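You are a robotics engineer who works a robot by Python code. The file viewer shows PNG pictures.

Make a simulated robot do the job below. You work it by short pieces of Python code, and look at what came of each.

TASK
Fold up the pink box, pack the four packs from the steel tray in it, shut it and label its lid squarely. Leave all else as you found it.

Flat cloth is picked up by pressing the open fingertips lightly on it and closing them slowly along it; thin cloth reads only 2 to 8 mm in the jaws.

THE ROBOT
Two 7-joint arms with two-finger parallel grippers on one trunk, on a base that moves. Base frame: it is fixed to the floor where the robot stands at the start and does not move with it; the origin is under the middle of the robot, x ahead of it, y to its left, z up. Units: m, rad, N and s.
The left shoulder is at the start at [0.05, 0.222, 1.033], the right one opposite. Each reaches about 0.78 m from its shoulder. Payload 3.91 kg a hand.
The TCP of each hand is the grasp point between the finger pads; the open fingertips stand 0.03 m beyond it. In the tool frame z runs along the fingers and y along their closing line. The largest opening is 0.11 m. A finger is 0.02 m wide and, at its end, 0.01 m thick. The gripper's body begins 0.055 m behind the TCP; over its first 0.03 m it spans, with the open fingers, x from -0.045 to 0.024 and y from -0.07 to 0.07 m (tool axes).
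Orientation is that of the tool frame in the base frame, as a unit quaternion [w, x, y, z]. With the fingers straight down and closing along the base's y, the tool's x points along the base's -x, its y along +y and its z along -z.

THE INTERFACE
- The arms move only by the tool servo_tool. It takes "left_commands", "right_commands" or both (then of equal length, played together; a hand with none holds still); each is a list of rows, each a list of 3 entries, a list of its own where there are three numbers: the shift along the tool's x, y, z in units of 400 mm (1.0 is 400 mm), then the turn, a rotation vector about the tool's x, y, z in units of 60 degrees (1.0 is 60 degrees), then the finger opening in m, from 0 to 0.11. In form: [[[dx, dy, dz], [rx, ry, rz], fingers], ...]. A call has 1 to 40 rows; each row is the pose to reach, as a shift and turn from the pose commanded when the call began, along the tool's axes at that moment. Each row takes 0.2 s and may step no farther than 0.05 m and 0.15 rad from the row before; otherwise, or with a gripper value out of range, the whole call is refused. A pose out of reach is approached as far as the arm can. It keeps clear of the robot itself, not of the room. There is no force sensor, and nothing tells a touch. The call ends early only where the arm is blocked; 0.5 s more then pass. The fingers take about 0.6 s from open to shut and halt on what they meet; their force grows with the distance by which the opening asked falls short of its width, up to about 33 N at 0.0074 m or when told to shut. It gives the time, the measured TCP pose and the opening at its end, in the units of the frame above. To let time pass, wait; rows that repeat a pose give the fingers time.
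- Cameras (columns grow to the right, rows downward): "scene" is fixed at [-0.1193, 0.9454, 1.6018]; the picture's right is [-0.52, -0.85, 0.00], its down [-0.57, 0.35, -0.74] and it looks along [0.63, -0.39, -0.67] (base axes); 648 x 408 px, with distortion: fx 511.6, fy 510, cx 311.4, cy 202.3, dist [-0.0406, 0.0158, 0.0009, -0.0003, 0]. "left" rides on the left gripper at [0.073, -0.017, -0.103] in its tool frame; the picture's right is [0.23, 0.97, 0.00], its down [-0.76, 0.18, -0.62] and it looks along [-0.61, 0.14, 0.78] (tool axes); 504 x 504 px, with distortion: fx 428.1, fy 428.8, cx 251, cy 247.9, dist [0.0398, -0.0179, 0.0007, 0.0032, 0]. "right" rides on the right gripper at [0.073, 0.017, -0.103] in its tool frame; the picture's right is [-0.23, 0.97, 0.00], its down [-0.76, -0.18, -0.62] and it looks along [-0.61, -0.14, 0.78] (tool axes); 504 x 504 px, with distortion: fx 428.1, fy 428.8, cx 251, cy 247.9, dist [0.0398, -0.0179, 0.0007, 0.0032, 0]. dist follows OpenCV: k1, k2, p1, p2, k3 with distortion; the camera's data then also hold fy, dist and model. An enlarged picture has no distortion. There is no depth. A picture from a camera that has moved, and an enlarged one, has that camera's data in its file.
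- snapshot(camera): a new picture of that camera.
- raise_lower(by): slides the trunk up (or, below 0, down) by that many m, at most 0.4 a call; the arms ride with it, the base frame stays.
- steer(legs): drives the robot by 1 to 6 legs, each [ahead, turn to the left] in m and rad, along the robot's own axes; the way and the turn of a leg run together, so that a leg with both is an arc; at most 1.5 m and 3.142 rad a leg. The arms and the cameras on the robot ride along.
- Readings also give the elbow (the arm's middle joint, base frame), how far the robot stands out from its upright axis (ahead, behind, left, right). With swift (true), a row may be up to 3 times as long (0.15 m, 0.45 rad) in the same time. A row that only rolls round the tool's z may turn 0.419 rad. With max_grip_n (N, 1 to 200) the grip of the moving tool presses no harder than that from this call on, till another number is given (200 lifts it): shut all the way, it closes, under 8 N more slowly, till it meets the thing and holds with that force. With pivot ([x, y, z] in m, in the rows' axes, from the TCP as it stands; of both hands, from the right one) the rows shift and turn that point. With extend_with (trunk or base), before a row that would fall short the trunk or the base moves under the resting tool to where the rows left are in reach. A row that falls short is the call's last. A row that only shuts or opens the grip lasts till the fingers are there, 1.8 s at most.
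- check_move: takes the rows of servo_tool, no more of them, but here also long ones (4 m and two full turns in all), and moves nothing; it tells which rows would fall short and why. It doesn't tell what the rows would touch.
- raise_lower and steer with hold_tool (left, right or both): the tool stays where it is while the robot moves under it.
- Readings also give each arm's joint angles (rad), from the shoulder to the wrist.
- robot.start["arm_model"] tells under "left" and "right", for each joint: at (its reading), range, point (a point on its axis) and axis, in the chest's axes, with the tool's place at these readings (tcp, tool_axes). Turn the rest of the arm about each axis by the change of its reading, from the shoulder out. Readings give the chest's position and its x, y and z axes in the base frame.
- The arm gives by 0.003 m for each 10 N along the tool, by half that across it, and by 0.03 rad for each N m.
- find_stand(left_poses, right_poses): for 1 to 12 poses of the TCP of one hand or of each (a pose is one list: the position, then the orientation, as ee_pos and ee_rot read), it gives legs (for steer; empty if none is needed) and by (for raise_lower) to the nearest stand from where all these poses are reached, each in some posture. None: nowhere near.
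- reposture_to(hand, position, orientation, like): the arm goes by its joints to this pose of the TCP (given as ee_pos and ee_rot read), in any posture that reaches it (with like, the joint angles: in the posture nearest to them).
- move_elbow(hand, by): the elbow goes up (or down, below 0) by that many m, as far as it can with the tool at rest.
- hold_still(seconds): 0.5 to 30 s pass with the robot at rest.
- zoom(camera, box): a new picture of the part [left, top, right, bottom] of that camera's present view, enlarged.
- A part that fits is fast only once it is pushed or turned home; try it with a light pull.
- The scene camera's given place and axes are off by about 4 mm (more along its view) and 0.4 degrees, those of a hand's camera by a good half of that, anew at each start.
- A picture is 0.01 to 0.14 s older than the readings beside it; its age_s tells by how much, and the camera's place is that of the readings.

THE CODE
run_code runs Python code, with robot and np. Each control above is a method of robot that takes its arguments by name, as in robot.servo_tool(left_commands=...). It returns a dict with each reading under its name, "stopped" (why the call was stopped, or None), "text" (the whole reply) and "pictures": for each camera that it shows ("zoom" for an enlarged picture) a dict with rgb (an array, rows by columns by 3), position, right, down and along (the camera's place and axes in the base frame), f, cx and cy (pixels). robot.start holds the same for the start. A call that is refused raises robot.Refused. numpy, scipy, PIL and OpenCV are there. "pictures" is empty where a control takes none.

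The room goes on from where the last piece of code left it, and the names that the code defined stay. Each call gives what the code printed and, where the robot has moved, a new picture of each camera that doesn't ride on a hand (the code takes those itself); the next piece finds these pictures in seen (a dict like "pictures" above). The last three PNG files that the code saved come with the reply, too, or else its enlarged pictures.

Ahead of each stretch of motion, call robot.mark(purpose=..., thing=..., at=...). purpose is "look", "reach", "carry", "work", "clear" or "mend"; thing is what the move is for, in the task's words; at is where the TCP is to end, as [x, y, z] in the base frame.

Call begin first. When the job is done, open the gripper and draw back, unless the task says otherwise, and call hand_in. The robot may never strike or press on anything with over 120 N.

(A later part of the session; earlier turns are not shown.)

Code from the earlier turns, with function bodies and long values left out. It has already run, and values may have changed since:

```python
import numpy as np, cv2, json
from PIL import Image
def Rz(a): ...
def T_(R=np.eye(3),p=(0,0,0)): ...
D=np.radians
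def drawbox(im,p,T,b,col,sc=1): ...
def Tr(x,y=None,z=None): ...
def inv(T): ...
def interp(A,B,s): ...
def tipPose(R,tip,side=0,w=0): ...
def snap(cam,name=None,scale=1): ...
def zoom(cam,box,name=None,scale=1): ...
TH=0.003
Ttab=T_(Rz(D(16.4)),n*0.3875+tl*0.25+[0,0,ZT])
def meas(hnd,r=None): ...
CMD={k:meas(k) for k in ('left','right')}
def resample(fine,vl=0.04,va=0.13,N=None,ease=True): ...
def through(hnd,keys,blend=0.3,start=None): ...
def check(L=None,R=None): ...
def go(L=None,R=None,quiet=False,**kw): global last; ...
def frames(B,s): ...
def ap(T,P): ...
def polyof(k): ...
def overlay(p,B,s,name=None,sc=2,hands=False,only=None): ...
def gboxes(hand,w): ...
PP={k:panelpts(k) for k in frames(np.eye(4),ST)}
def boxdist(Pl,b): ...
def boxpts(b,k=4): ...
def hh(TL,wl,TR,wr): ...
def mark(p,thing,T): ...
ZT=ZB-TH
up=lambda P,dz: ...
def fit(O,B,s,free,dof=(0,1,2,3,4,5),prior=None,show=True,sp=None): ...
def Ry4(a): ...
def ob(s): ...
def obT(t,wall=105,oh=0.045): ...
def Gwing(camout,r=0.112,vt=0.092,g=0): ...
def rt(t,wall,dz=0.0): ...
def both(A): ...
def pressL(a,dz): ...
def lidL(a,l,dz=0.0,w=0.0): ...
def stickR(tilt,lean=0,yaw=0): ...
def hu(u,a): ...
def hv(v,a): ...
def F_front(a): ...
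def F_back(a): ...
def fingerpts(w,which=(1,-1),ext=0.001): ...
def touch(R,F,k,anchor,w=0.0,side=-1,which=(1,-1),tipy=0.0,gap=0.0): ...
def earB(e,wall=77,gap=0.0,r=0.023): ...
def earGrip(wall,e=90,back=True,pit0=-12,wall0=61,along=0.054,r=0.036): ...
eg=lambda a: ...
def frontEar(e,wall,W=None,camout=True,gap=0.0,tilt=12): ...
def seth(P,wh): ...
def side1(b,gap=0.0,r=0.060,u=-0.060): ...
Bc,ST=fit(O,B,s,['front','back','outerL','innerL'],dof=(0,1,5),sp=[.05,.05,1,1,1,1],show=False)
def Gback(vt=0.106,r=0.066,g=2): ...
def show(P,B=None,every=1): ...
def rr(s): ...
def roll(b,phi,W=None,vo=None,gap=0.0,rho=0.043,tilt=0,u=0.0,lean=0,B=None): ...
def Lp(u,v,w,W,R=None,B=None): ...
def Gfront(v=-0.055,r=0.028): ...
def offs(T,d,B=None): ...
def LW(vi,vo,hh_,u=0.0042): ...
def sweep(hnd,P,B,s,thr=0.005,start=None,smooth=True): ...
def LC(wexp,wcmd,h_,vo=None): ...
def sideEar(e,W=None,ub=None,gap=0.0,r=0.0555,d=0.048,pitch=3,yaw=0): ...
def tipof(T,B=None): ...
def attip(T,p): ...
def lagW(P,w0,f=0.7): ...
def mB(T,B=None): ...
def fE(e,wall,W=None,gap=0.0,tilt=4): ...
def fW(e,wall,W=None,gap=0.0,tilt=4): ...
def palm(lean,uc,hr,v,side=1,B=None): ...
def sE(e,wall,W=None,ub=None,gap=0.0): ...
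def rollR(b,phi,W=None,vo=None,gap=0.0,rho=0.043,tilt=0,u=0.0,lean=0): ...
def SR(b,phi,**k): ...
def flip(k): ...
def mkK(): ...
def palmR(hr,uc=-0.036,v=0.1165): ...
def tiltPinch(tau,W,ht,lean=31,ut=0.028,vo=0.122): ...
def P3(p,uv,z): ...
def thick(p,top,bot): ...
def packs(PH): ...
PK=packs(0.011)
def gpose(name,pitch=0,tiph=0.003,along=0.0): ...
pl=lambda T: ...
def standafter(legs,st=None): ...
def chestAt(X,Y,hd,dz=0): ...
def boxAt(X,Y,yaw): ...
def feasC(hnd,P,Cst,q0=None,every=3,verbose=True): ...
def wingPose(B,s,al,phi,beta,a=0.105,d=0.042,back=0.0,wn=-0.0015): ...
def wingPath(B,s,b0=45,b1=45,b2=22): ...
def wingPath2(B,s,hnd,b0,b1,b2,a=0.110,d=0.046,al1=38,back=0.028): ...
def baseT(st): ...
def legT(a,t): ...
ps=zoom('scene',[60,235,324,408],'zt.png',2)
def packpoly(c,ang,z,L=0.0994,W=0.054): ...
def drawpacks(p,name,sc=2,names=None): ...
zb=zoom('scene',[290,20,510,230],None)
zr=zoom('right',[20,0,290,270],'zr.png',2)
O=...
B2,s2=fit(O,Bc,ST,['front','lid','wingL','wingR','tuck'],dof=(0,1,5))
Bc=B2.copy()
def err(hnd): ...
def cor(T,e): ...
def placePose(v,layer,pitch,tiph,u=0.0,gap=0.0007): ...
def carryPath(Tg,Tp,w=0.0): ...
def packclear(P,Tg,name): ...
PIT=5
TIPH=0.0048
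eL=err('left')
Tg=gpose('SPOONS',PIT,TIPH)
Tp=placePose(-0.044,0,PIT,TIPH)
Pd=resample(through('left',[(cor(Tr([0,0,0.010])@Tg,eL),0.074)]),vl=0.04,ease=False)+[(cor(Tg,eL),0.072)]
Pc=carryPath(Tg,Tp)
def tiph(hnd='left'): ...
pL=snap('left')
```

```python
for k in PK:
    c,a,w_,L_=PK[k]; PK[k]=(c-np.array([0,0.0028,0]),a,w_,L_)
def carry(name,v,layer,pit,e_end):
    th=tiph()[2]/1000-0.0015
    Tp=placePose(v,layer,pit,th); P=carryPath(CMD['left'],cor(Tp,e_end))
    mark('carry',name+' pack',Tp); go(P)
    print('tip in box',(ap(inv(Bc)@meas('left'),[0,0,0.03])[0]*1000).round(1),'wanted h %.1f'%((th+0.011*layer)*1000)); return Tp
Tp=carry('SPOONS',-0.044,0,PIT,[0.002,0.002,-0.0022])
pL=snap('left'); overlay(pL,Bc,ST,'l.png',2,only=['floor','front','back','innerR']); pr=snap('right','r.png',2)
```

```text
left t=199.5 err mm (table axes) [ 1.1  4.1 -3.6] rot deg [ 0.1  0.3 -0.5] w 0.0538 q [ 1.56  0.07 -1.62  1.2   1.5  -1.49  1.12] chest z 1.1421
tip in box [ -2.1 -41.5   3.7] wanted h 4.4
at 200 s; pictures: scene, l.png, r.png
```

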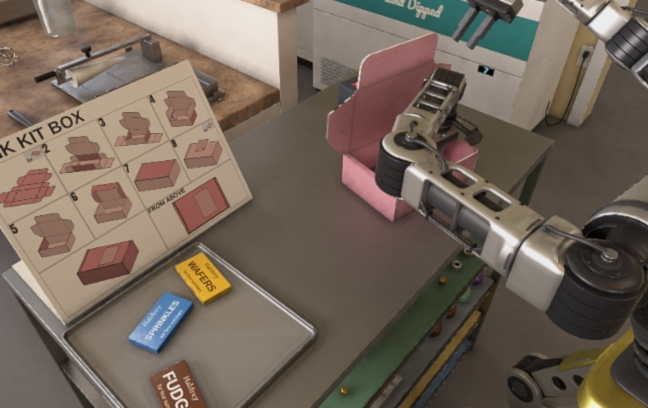

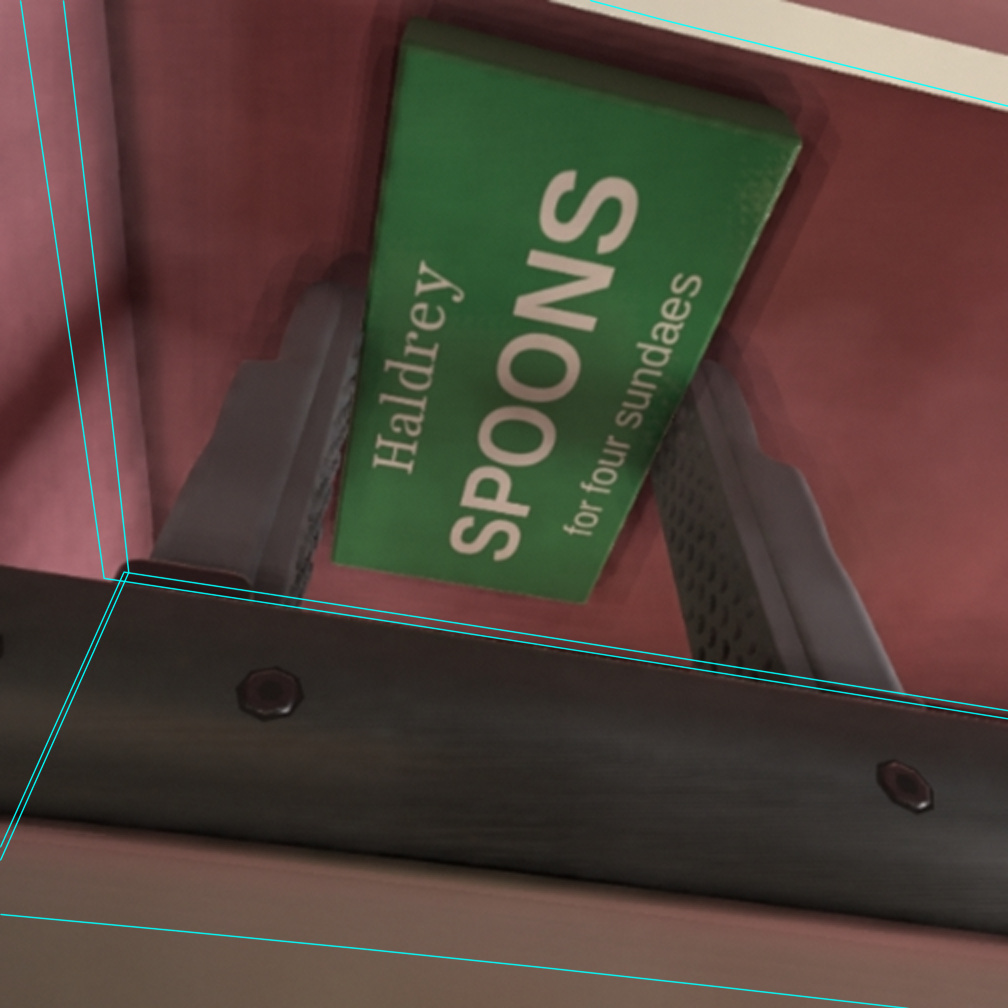

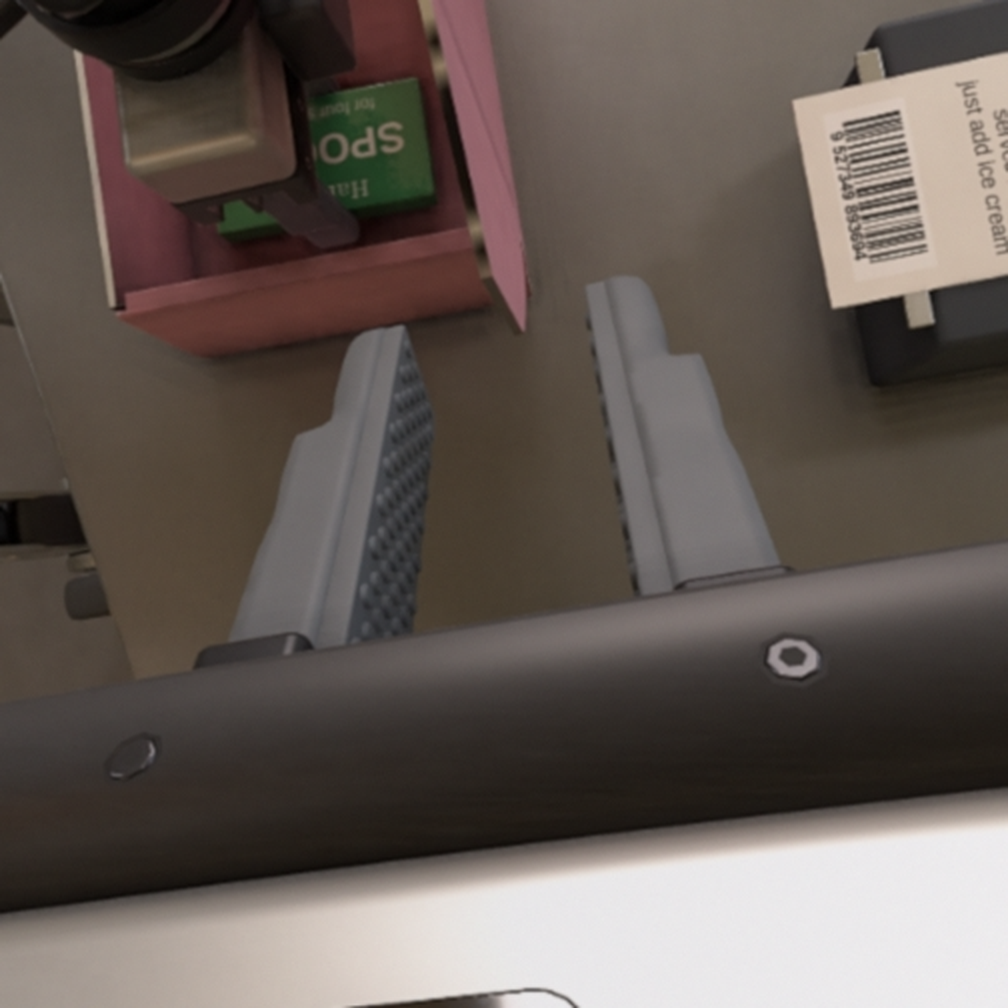

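```python
def tb(p,uv,z): return (ap(inv(Ttab),P3(p,uv,ZT+z))[0]*1000).round(1)
for z in (0.010,0.015,0.020,0.025):
    print(z,'right rim',tb(ps,(715,52),z),tb(ps,(1205,430),z),'left rim',tb(ps,(52,505),z),tb(ps,(320,812),z))
for n in ('WAFERS','FUDGE','SPRINKLES'):
    T=gpose(n,PIT,TIPH)
    for w in (0.066,):
        for b in gboxes('left',w)[:4:2]:
            Q=ap(inv(Ttab)@T,boxpts(b,2)); print(n,b[0],(Q.min(0)*1000).round(0),(Q.max(0)*1000).round(0))
z1=zoom('scene',[160,235,260,300],'z1.png',2); z2=zoom('scene',[50,320,200,408],'z2.png',2)
```

```text
0.01 right rim [348.2 327.7  10. ] [ 85.5 330.4  10. ] left rim [350.  606.6  10. ] [192.2 606.7  10. ]
0.015 right rim [344.  330.4  15. ] [ 83.2 333.   15. ] left rim [345.8 607.2  15. ] [189.1 607.3  15. ]
0.02 right rim [339.7 333.   20. ] [ 80.9 335.6  20. ] left rim [341.6 607.8  20. ] [186.  607.9  20. ]
0.025 right rim [335.5 335.6  25. ] [ 78.6 338.2  25. ] left rim [337.3 608.4  25. ] [182.9 608.5  25. ]
WAFERS tip+1 [286. 409.   5.] [310. 422.  32.]
WAFERS tip-1 [274. 334.   5.] [297. 347.  32.]
FUDGE tip+1 [143. 571.   5.] [167. 587.  32.]
FUDGE tip-1 [121. 498.   5.] [145. 514.  32.]
SPRINKLES tip+1 [298. 482.   5.] [314. 506.  32.]
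SPRINKLES tip-1 [226. 458.   5.] [242. 482.  32.]
at 200 s; pictures: z1.png, z2.png
```

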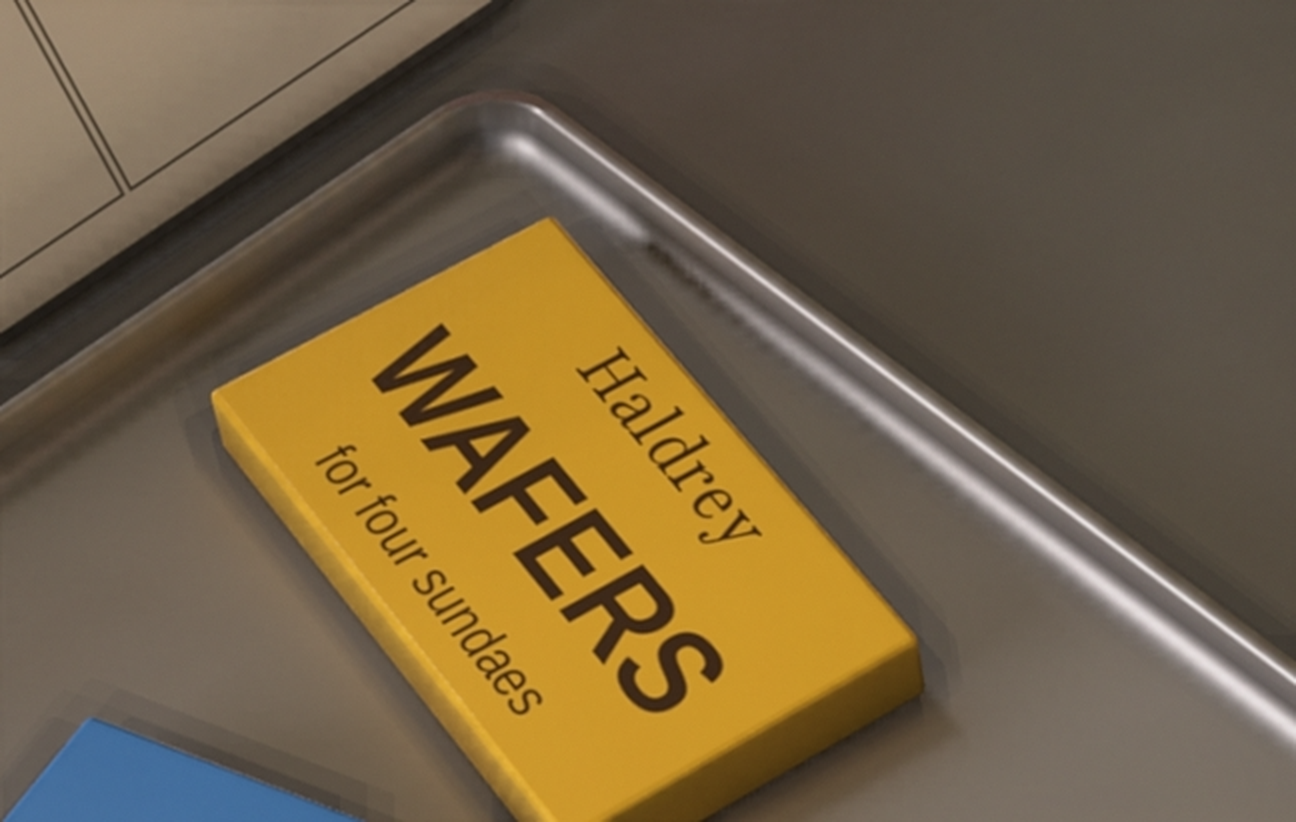

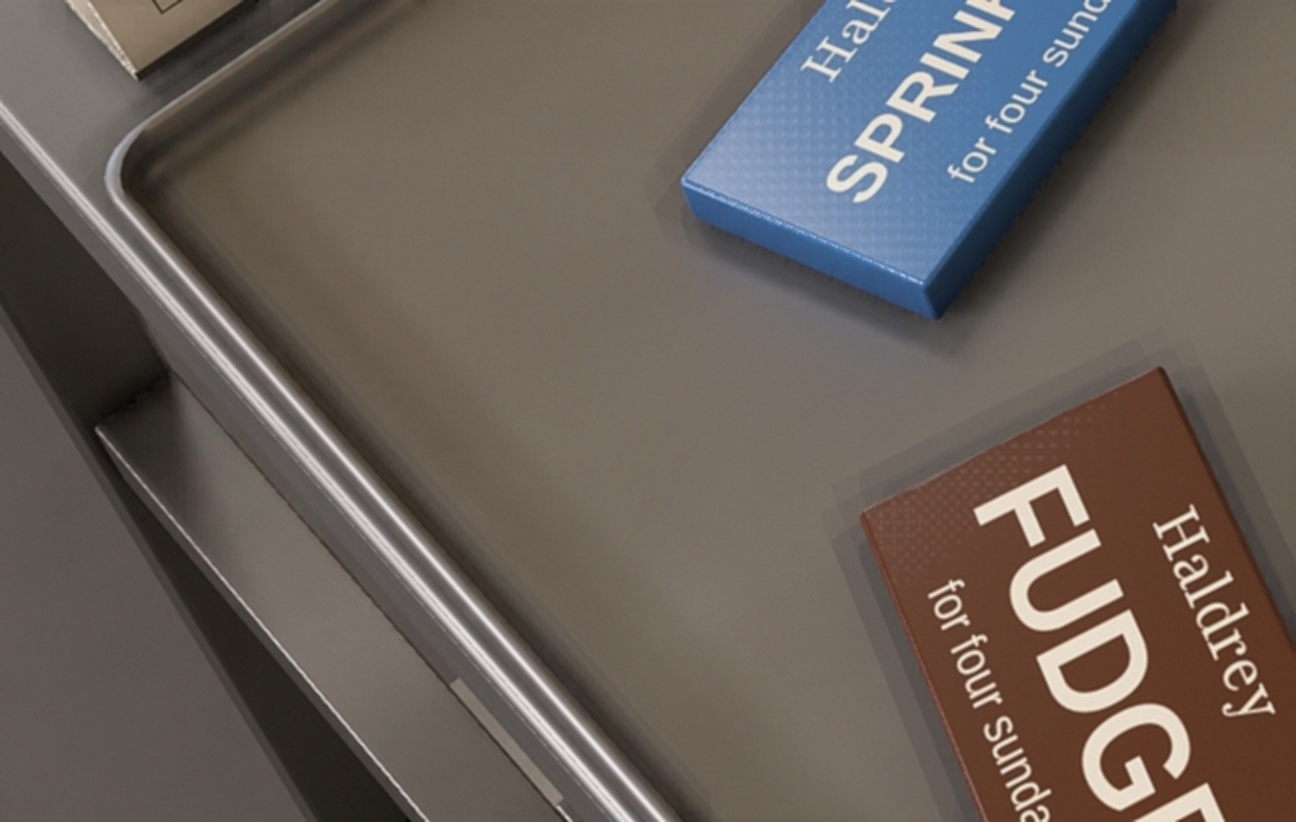

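```python
print('right floor fillet',tb(z1,(520,145),0.003),tb(z1,(1290,745),0.003),'rim top at 10/14',tb(z1,(1290,685),0.010),tb(z1,(1290,685),0.014))
def rounded(KK,rads):
    fine=[KK[0]]; mix=lambda a,b,s:(interp(a[0],b[0],s),a[1]*(1-s)+b[1]*s)
    for i,rad in zip(range(1,len(KK)-1),rads):
        la=max(np.linalg.norm(KK[i][0][:3,3]-KK[i-1][0][:3,3]),1e-4); lb=max(np.linalg.norm(KK[i][0][:3,3]-KK[i+1][0][:3,3]),1e-4)
        a=mix(KK[i],KK[i-1],min(0.6 if i==1 else 0.5,rad/la)); b=mix(KK[i],KK[i+1],min(0.5,rad/lb))
        for s in np.linspace(0,1,9): fine.append(mix(mix(a,KK[i],s),mix(KK[i],b,s),s))
    fine.append(KK[-1]); return fine
def fetchPath(Tg,w,stop=None):
    T0=CMD['left']; t0=ap(inv(Bc)@T0,[0,0,0.03])[0]; wo=0.068
    top=tipPose(T0[:3,:3],ap(Bc,[t0[0]-0.003,t0[1],0.104])[0])
    mid=tipPose(interp(T0,Tg,0.15)[:3,:3],ap(Bc,[-0.018,0.18,0.104])[0])
    up=Tr([0,0,0.062])@Tg
    KK=[(T0,wo),(top,wo),(mid,w),(up,w),(Tr([0,0,stop or 0.012])@Tg,w)]
    P=[(T0,wo)]+resample(rounded(KK,(0.024,0.06,0.03)),vl=0.045,va=0.13)
    return P if stop else P+[(Tg,w)]
eT=Ttab[:3,:3]@np.array([0.003,0.0,-0.0024])
Tg=gpose('FUDGE',PIT,TIPH); P=fetchPath(cor(Tg,eT),0.072)
sw=sweep('left',P[1:],Bc,ST,0.016,start=P[0]); print(sw); show(P,every=2)
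r=check(P)
if 'every row' in r['text'] and all(v[0]>8 for k,v in sw.items() if 'floor' not in k and 'TABLE' not in k):
    mark('clear','SPOONS pack',P[0][0]); go(P[:1],quiet=True)
    mark('reach','FUDGE pack',Tg); go(P[1:]+[(P[-1][0],0.0)]); print(tiph())
    pL=snap('left','l.png',1.5); pr=snap('right','r.png',1.5)
```

```text
right floor fillet [360.6 331.4   3. ] [194.6 333.1   3. ] rim top at 10/14 [197.6 329.6  10. ] [195.1 331.7  14. ]
{'tip+1/TABLE': (8.0, 20), 'tip-1/TABLE': (8.0, 20)}
0 [ -2. -46.   7.] z [ 0.09 -0.   -1.  ] x [-1.    0.   -0.09] w 0.068
2 [ -4. -46.  72.] z [ 0.09 -0.   -1.  ] x [-1.    0.   -0.09] w 0.068
4 [ -9.  17. 104.] z [ 0.09 -0.   -1.  ] x [-1.    0.   -0.09] w 0.069
6 [-14. 103. 104.] z [ 0.09 -0.   -1.  ] x [-1.    0.01 -0.09] w 0.071
8 [-24. 188. 102.] z [ 0.09 -0.   -1.  ] x [-1.    0.02 -0.09] w 0.072
10 [-49. 270.  97.] z [ 0.09 -0.   -1.  ] x [-1.    0.03 -0.09] w 0.072
12 [-77. 351.  90.] z [ 0.09 -0.   -1.  ] x [-1.    0.04 -0.09] w 0.072
14 [-105.  432.   83.] z [ 0.09 -0.   -1.  ] x [-0.99  0.06 -0.09] w 0.072
16 [-133.  513.   76.] z [ 0.09 -0.01 -1.  ] x [-0.99  0.07 -0.09] w 0.072
18 [-161.  594.   69.] z [ 0.09 -0.01 -1.  ] x [-0.99  0.08 -0.09] w 0.072
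20 [-168.  617.   18.] z [ 0.09 -0.01 -1.  ] x [-0.99  0.09 -0.09] w 0.072
21 [-168.  617.    6.] z [ 0.09 -0.01 -1.  ] x [-0.99  0.09 -0.09] w 0.072
every row is in reach
left t=206.1 err mm (table axes) [ 2.5  2.5 -1.6] rot deg [ 0.2  0.2 -0.4] w 0.0544 q [ 1.41  1.58 -1.48  1.24  1.63 -1.44 -0.45] chest z 1.1422
[144.8 544.8   7.1]
at 206 s; pictures: scene, l.png, r.png
```

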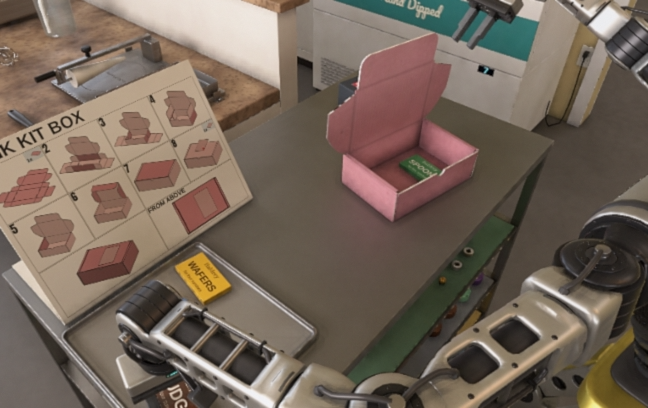

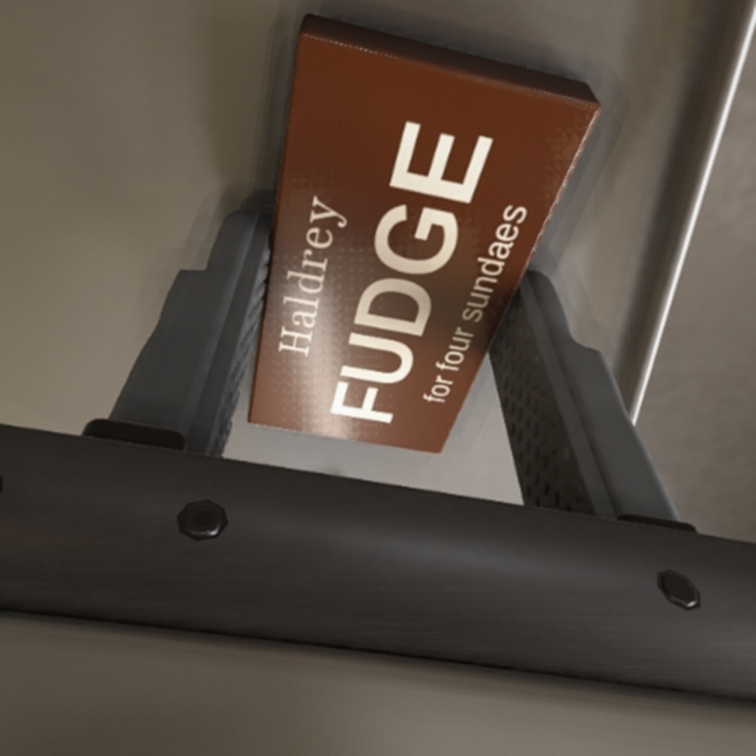

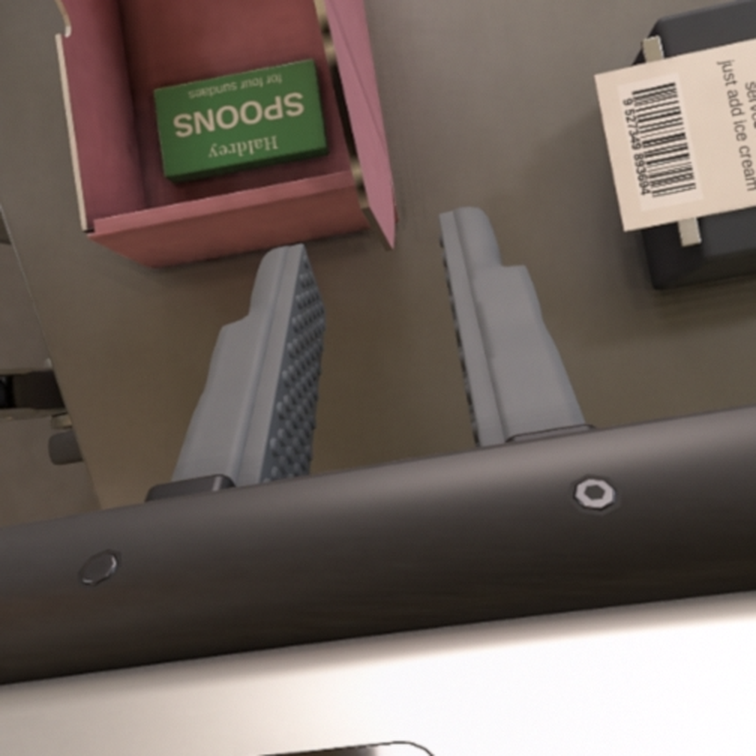

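```python
eB=[0.0005,0.0035,-0.003]
Pc=carryPath(CMD['left'],cor(placePose(0.044,0,PIT,0.0056),eB))
sw=sweep('left',[(T,0.054) for T,w in Pc],Bc,ST,0.02,start=(CMD['left'],0.054)); pc=packclear(Pc,meas('left'),'FUDGE'); print(sw,pc)
if all(v[0]>8 for k,v in sw.items() if 'floor' not in k and 'TABLE' not in k) and all(v>8 for v in pc.values()):
    carry('FUDGE',0.044,0,PIT,eB)
    pL=snap('left','l.png',1.5); pr=snap('right','r.png',1.5)
```

```text
{'tip+1/TABLE': (11.0, 18), 'tip-1/TABLE': (11.0, 18), 'tip+1/floor': (9.0, 18), 'tip-1/floor': (9.0, 18)} {'back': 25, 'front': 24}
left t=210.4 err mm (table axes) [ 0.8  2.9 -1.6] rot deg [ 0.  -0.1 -0.5] w 0.0544 q [ 1.47  0.34 -1.48  1.41  1.39 -1.58  1.06] chest z 1.1421
tip in box [-0.6 43.5  7.7] wanted h 5.6
at 210 s; pictures: scene, l.png, r.png
```

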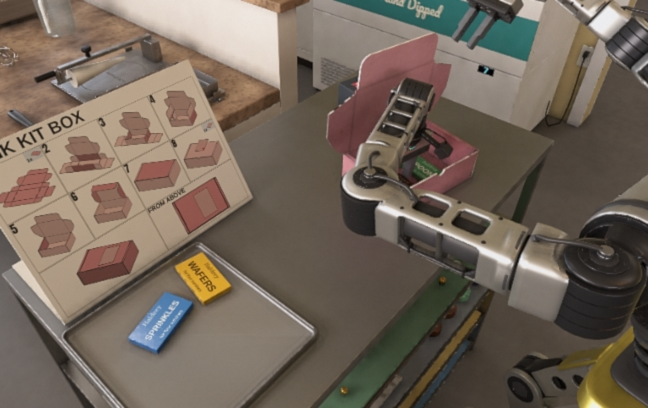

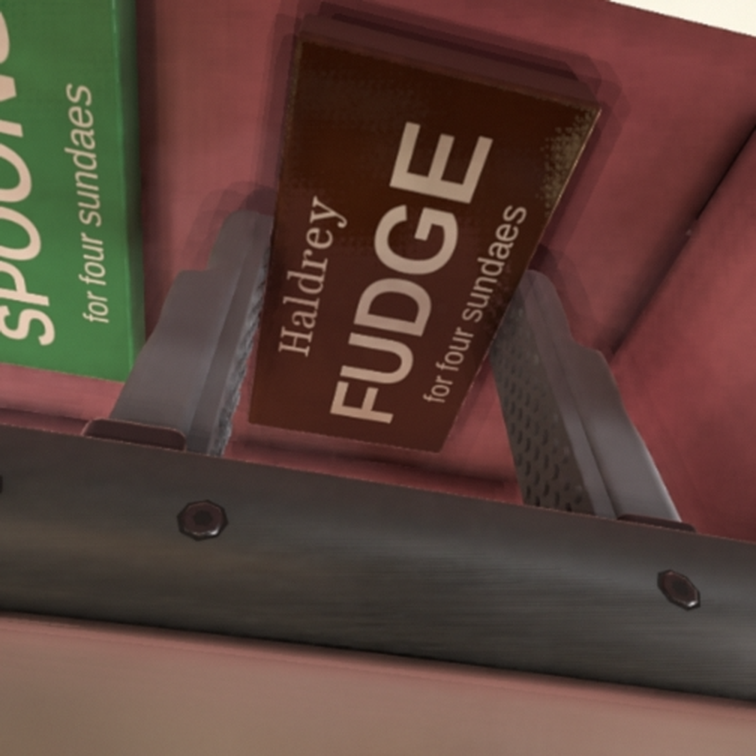

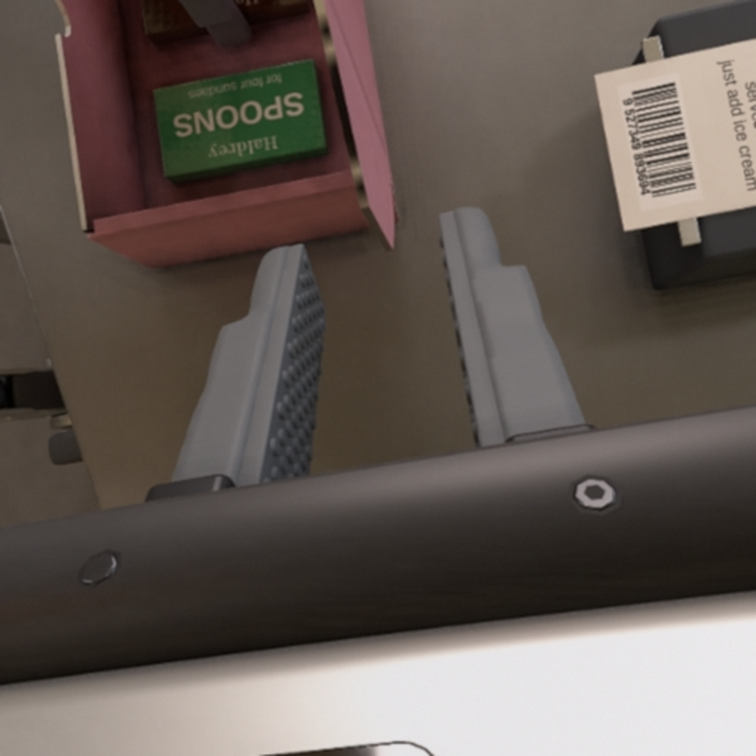

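```python
Tdn=Tr([0,0,-0.002])@CMD['left']; keep=CMD['left']; CMD['left']=Tdn
eT=Ttab[:3,:3]@np.array([0.002,0.001,-0.0022])
PS=2
Tg=gpose('SPRINKLES',PS,0.0045); P=fetchPath(cor(Tg,eT),0.074); CMD['left']=keep
sw=sweep('left',P[1:],Bc,ST,0.016,start=P[0]); print(sw); show(P,every=3)
r=check([(Tdn,0.0)]+P)
if 'every row' in r['text'] and all(v[0]>8 for k,v in sw.items() if 'floor' not in k and 'TABLE' not in k):
    mark('clear','FUDGE pack',Tdn); go([(Tdn,0.0)]+P[:1],quiet=True)
    mark('reach','SPRINKLES pack',Tg); go(P[1:]+[(P[-1][0],0.0)]); print(tiph())
    pL=snap('left','l.png',1.5); pr=snap('right','r.png',1.5)
```

```text
{'tip+1/TABLE': (8.0, 16), 'tip-1/TABLE': (8.0, 16)}
0 [-1. 41.  7.] z [ 0.09 -0.   -1.  ] x [-1.    0.   -0.09] w 0.068
3 [ -6.  65. 104.] z [ 0.09 -0.   -1.  ] x [-1.    0.03 -0.09] w 0.069
6 [-18. 198. 102.] z [ 0.08 -0.01 -1.  ] x [-0.98  0.21 -0.08] w 0.074
9 [-23. 332.  90.] z [ 0.06 -0.02 -1.  ] x [-0.88  0.48 -0.06] w 0.074
12 [-28. 466.  78.] z [ 0.04 -0.03 -1.  ] x [-0.7   0.71 -0.05] w 0.074
15 [-32. 581.  40.] z [ 0.02 -0.03 -1.  ] x [-0.49  0.87 -0.03] w 0.074
17 [-32. 581.   5.] z [ 0.02 -0.03 -1.  ] x [-0.49  0.87 -0.03] w 0.074
every row is in reach
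left t=216.3 err mm (table axes) [4.8 0.6 0.9] rot deg [ 0.   0.3 -0.5] w 0.0545 q [ 1.45  0.95 -1.3   0.47  1.41 -1.59 -1.55] chest z 1.1454
[273.1 480.5   9.1]
at 216 s; pictures: scene, l.png, r.png
```

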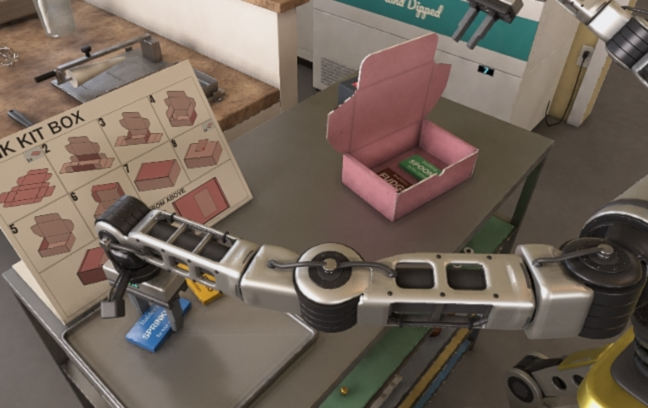

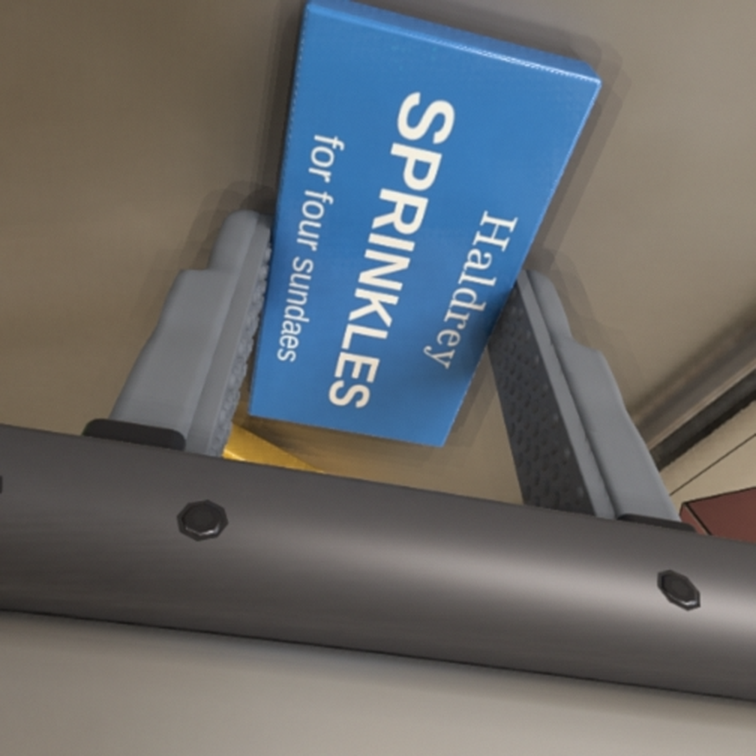

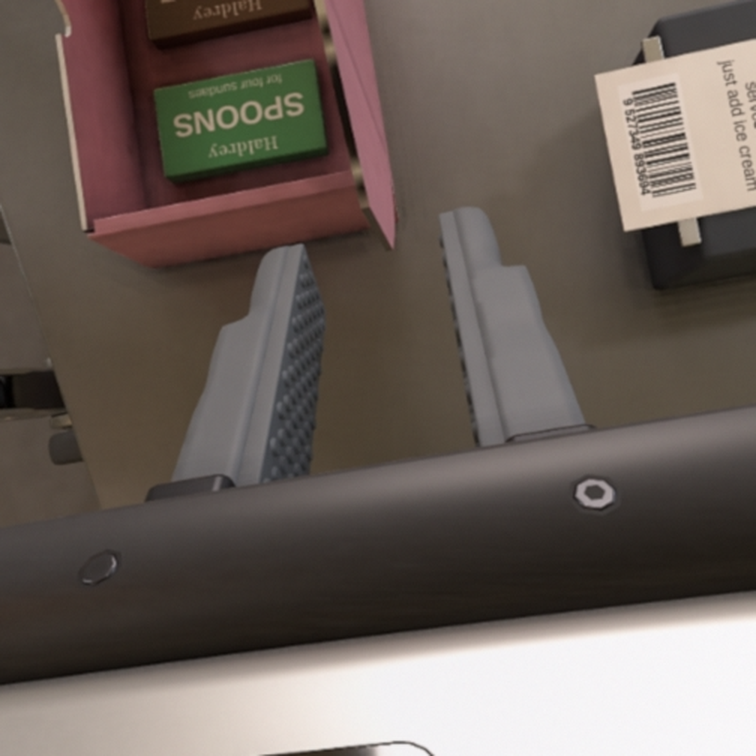

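```python
eB=[0.0,0.004,-0.002]
Pc=carryPath(CMD['left'],cor(placePose(-0.0415,1,PS,0.0076),eB))
sw=sweep('left',[(T,0.054) for T,w in Pc],Bc,ST,0.02,start=(CMD['left'],0.054)); pc=packclear(Pc,meas('left'),'SPRINKLES'); print(sw,pc); r=check(Pc)
if 'every row' in r['text'] and all(v[0]>8 for k,v in sw.items() if 'floor' not in k and 'TABLE' not in k) and all(v>8 for v in pc.values()):
    carry('SPRINKLES',-0.0415,1,PS,eB)
    pL=snap('left','l.png',1.5); pr=snap('right','r.png',1.5)
```

```text
{'tip+1/TABLE': (19.0, 0), 'tip-1/TABLE': (19.0, 0)} {'front': 23}
every row is in reach
left t=220.5 err mm (table axes) [ 2.5  1.9 -0.5] rot deg [-0.1  0.2 -0.7] w 0.0545 q [ 1.52  0.04 -1.48  1.11  1.46 -1.61  1.04] chest z 1.1397
tip in box [  1.6 -43.3  20.8] wanted h 18.6
at 221 s; pictures: scene, l.png, r.png
```

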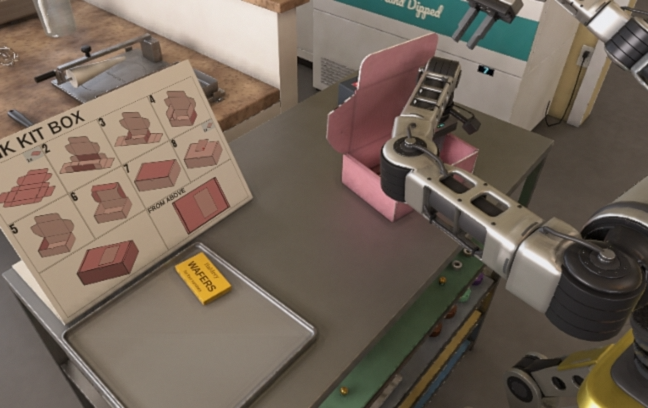

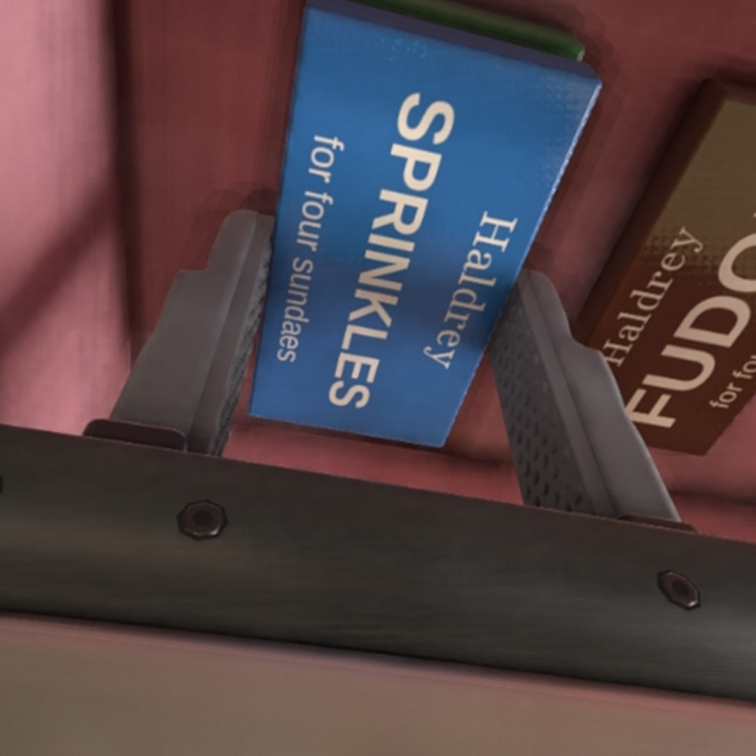

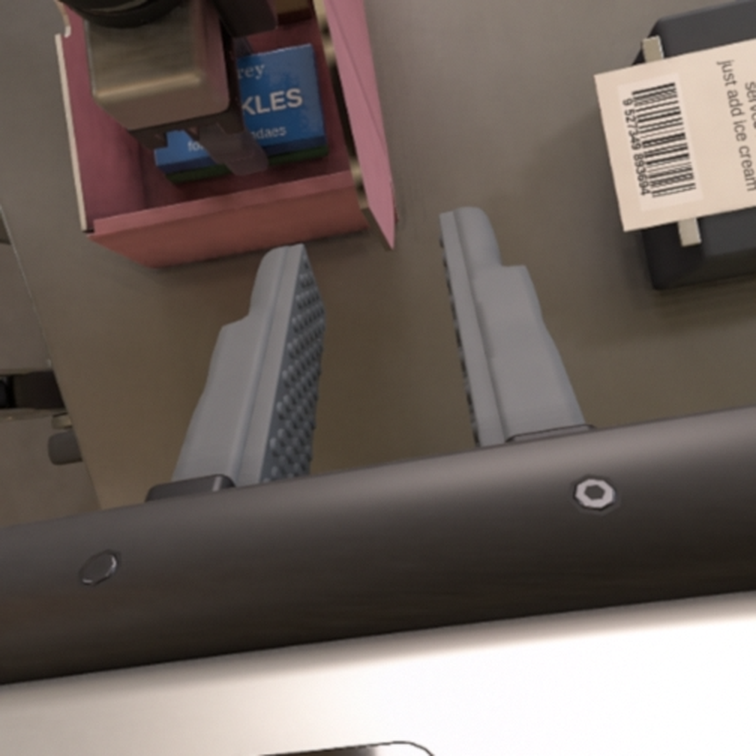

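```python
Tdn=offs(CMD['left'],[-0.002,0.001,-0.0022]); keep=CMD['left']; CMD['left']=Tdn
eT=Ttab[:3,:3]@np.array([0.003,0.001,-0.001])
Tg=Tr(Ttab[:3,1]*0.001)@gpose('WAFERS',PIT,TIPH,along=-0.008); P=fetchPath(cor(Tg,eT),0.066,stop=0.022); CMD['left']=keep
sw=sweep('left',P[1:],Bc,ST,0.016,start=P[0]); print(sw); show(P,every=3)
r=check([(Tdn,0.0)]+P)
if 'every row' in r['text'] and all(v[0]>8 for k,v in sw.items() if 'floor' not in k and 'TABLE' not in k):
    mark('clear','SPRINKLES pack',Tdn); go([(Tdn,0.0)]+P[:1],quiet=True)
    mark('reach','WAFERS pack',Tg); go(P[1:]); print(tiph(), (ap(inv(Ttab)@Tg,[0,0,0.03])[0]*1000).round(1))
    pL=snap('left'); im=cv2.resize(pL['rgb'],None,fx=2,fy=2,interpolation=cv2.INTER_CUBIC)
    for b in gboxes('left',0.066)[:4:2]: drawbox(im,pL,Tr([0,0,-0.022])@meas('left'),b,(0,255,0),2)
    Image.fromarray(im).save('l.png'); pr=snap('right','r.png',1.5)
```

```text
{}
0 [ -2. -44.  19.] z [ 0.03 -0.   -1.  ] x [-1.    0.   -0.03] w 0.068
3 [ -7. -14. 104.] z [ 0.04  0.   -1.  ] x [-1.   -0.   -0.04] w 0.068
6 [-14. 114. 104.] z [ 0.04  0.   -1.  ] x [-1.   -0.   -0.04] w 0.067
9 [-14. 242.  96.] z [ 0.05  0.   -1.  ] x [-1.   -0.01 -0.05] w 0.066
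12 [ -6. 369.  81.] z [ 0.07  0.   -1.  ] x [-1.   -0.03 -0.07] w 0.066
15 [  1. 485.  48.] z [ 0.09  0.   -1.  ] x [-1.   -0.04 -0.09] w 0.066
16 [  1. 485.  26.] z [ 0.09  0.   -1.  ] x [-1.   -0.04 -0.09] w 0.066
every row is in reach
left t=224.8 err mm (table axes) [2.2 7.3 1.1] rot deg [ 0.   0.4 -0.5] w 0.0666 q [ 1.48  1.06 -1.4   1.03  1.49 -1.55 -0.02] chest z 1.1432
[283.8 386.4  30.4] [284.8 380.1   6.3]
at 225 s; pictures: scene, l.png, r.png
```

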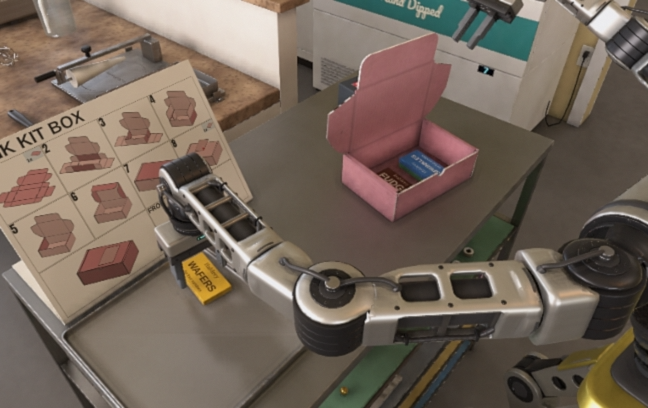

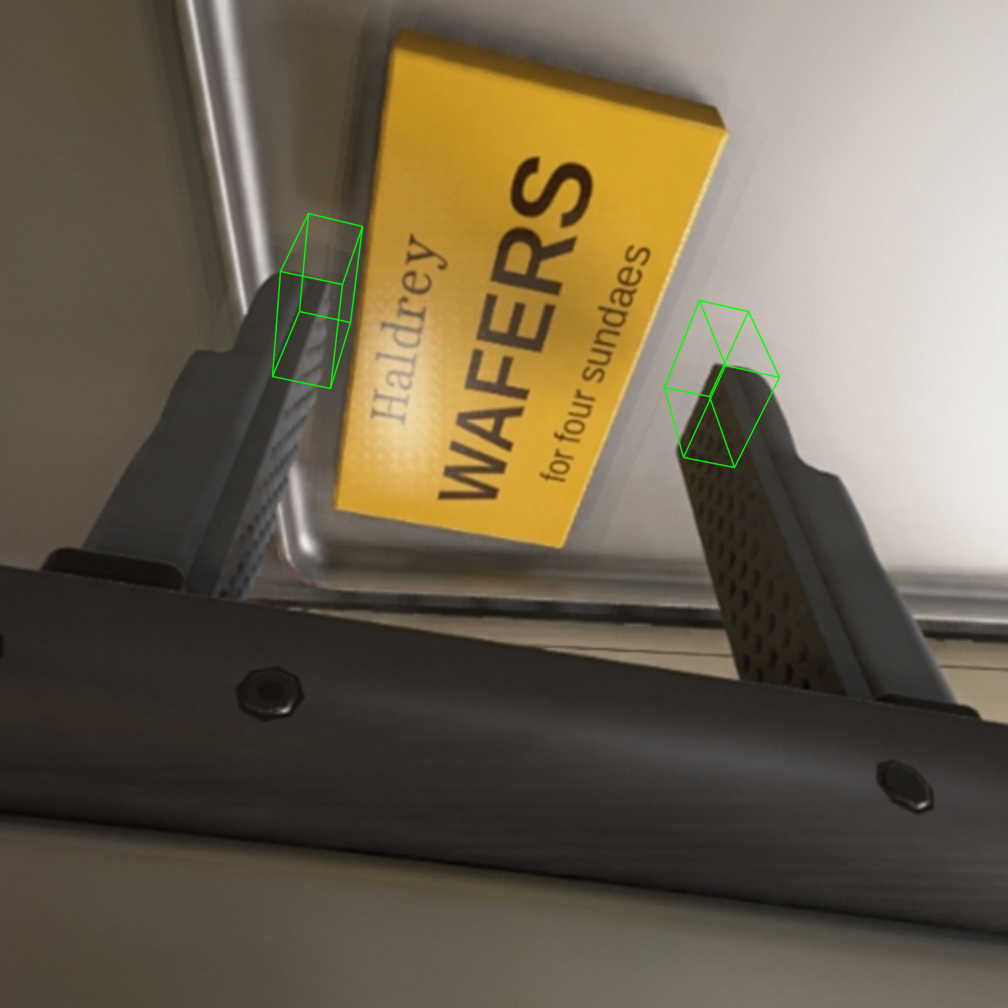

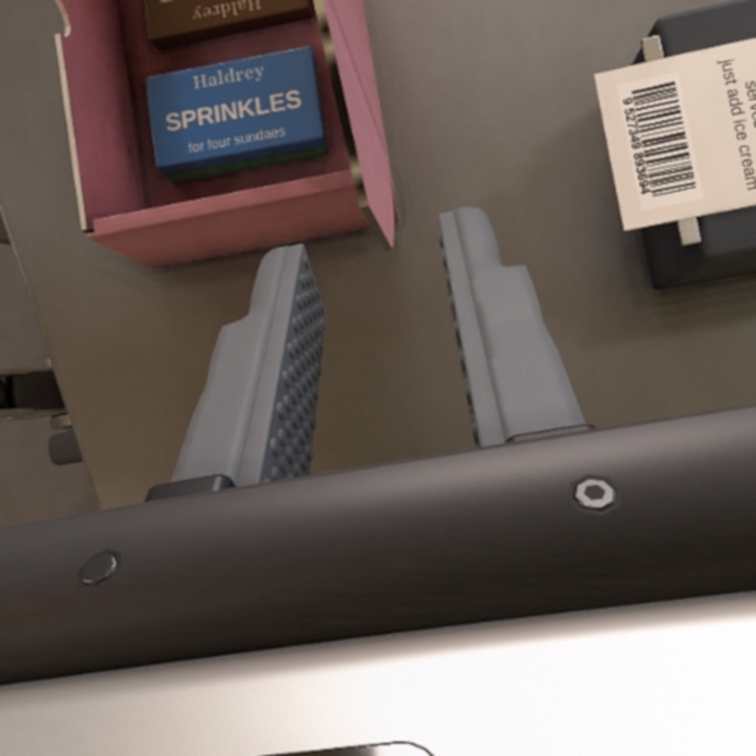

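```python
r=robot.snapshot(camera='left'); print([k for k in r]); print(r['text'])
if 'left_ee_pos' in r:
    print((ap(inv(Ttab)@meas('left',r),[0,0,0.03])[0]*1000).round(1))
else:
    z=r['pictures']['left']; print((np.array(z['position'])-ap(meas('left'),[0.073,-0.017,-0.103])[0])*1000)
Q=np.array([tb(pL,uv,0.0125) for uv in ((393,47),(727,132),(561,548),(335,509))]); print(Q,Q.mean(0))
X=ap(inv(meas('left'))@Ttab,Q/1000)*1000; print(X.round(1))
```

```text
['stopped', 'text', 'taken', 'pictures']
taken
[-0.7981 -2.7928  0.8622]
[[236.4 363.   12.5]
 [246.1 417.3  12.5]
 [346.2 400.2  12.5]
 [337.  345.8  12.5]] [291.425 381.575  12.5  ]
[[ 43.9 -31.3  44.4]
 [ 43.8  23.9  44.4]
 [-57.5  24.4  52.6]
 [-57.8 -30.8  52.6]]
at 225 s; pictures: none, as the robot has not moved
```

```python
T1=Tr(Ttab[:3,:3]@np.array([0,-0.002,-0.014]))@CMD['left']; T2=Tr(Ttab[:3,:3]@np.array([0,-0.002,-0.024]))@CMD['left']
go([(T1,0.066),(T2,0.066),(T2,0.0)]); print(tiph())
pL=snap('left','l.png',1.5)
```

```text
left t=226.6 err mm (table axes) [1.7 2.1 1.5] rot deg [-0.   0.2 -0.4] w 0.0545 q [ 1.43  1.06 -1.39  1.04  1.48 -1.5  -0.  ] chest z 1.1433
[283.4 379.2   6.8]
at 227 s; pictures: scene, l.png
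```

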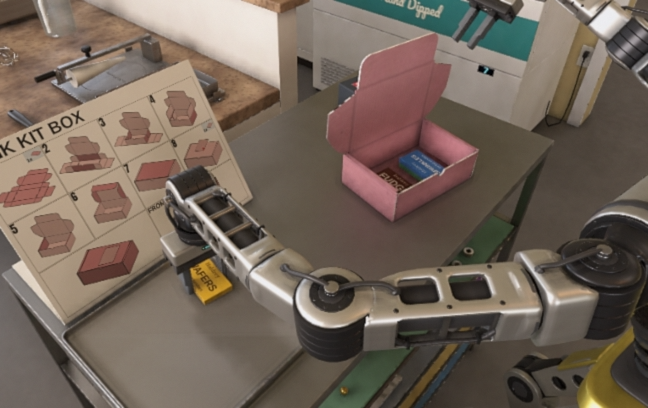

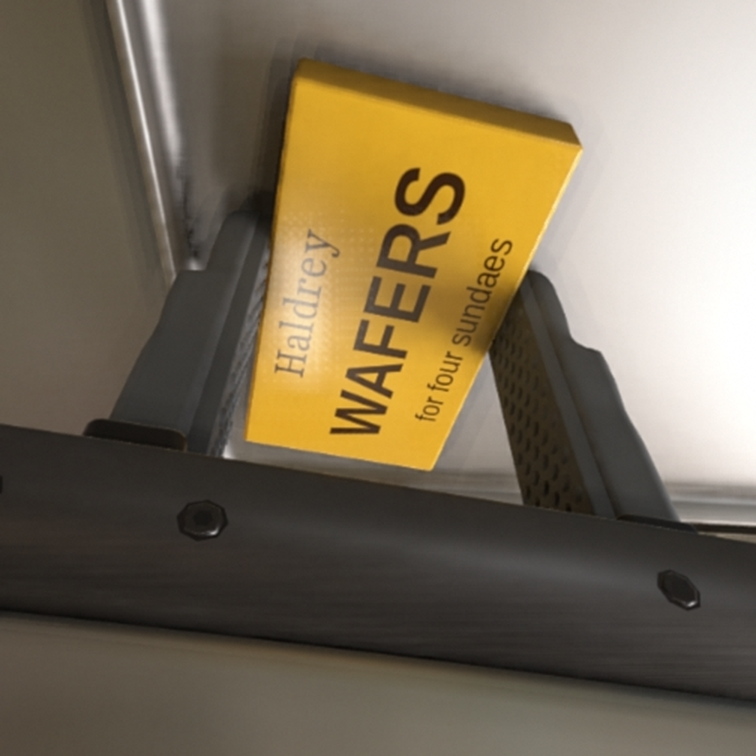

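```python
eB=[0.001,0.003,0.0]
th=tiph()[2]/1000-0.0015
Tp=placePose(0.044,1,PIT,th,u=-0.0095,gap=0.0004); Pc=carryPath(CMD['left'],cor(Tp,eB))
sw=sweep('left',[(T,0.054) for T,w in Pc],Bc,ST,0.02,start=(CMD['left'],0.054)); pc=packclear(Pc,meas('left'),'WAFERS'); print(sw,pc); r=check(Pc)
if 'every row' in r['text'] and all(v[0]>8 for k,v in sw.items() if 'floor' not in k and 'TABLE' not in k) and all(v>8 for v in pc.values()):
    mark('carry','WAFERS pack',Tp); go(Pc)
    print('tip in box',(ap(inv(Bc)@meas('left'),[0,0,0.03])[0]*1000).round(1),'wanted h %.1f'%((th+0.011)*1000))
    pL=snap('left','l.png',1.5); pr=snap('right','r.png',1.5)
```

```text
{'tip+1/TABLE': (15.0, 0), 'tip-1/TABLE': (15.0, 0), 'tip+1/floor': (16.0, 14), 'tip-1/floor': (16.0, 14)} {'front': 24}
every row is in reach
left t=230.1 err mm (table axes) [0.5 2.5 1.8] rot deg [ 0.   0.3 -0.4] w 0.0545 q [ 1.48  0.35 -1.47  1.46  1.41 -1.59  1.09] chest z 1.1439
tip in box [-11.   43.6  18.5] wanted h 16.3
at 230 s; pictures: scene, l.png, r.png
```

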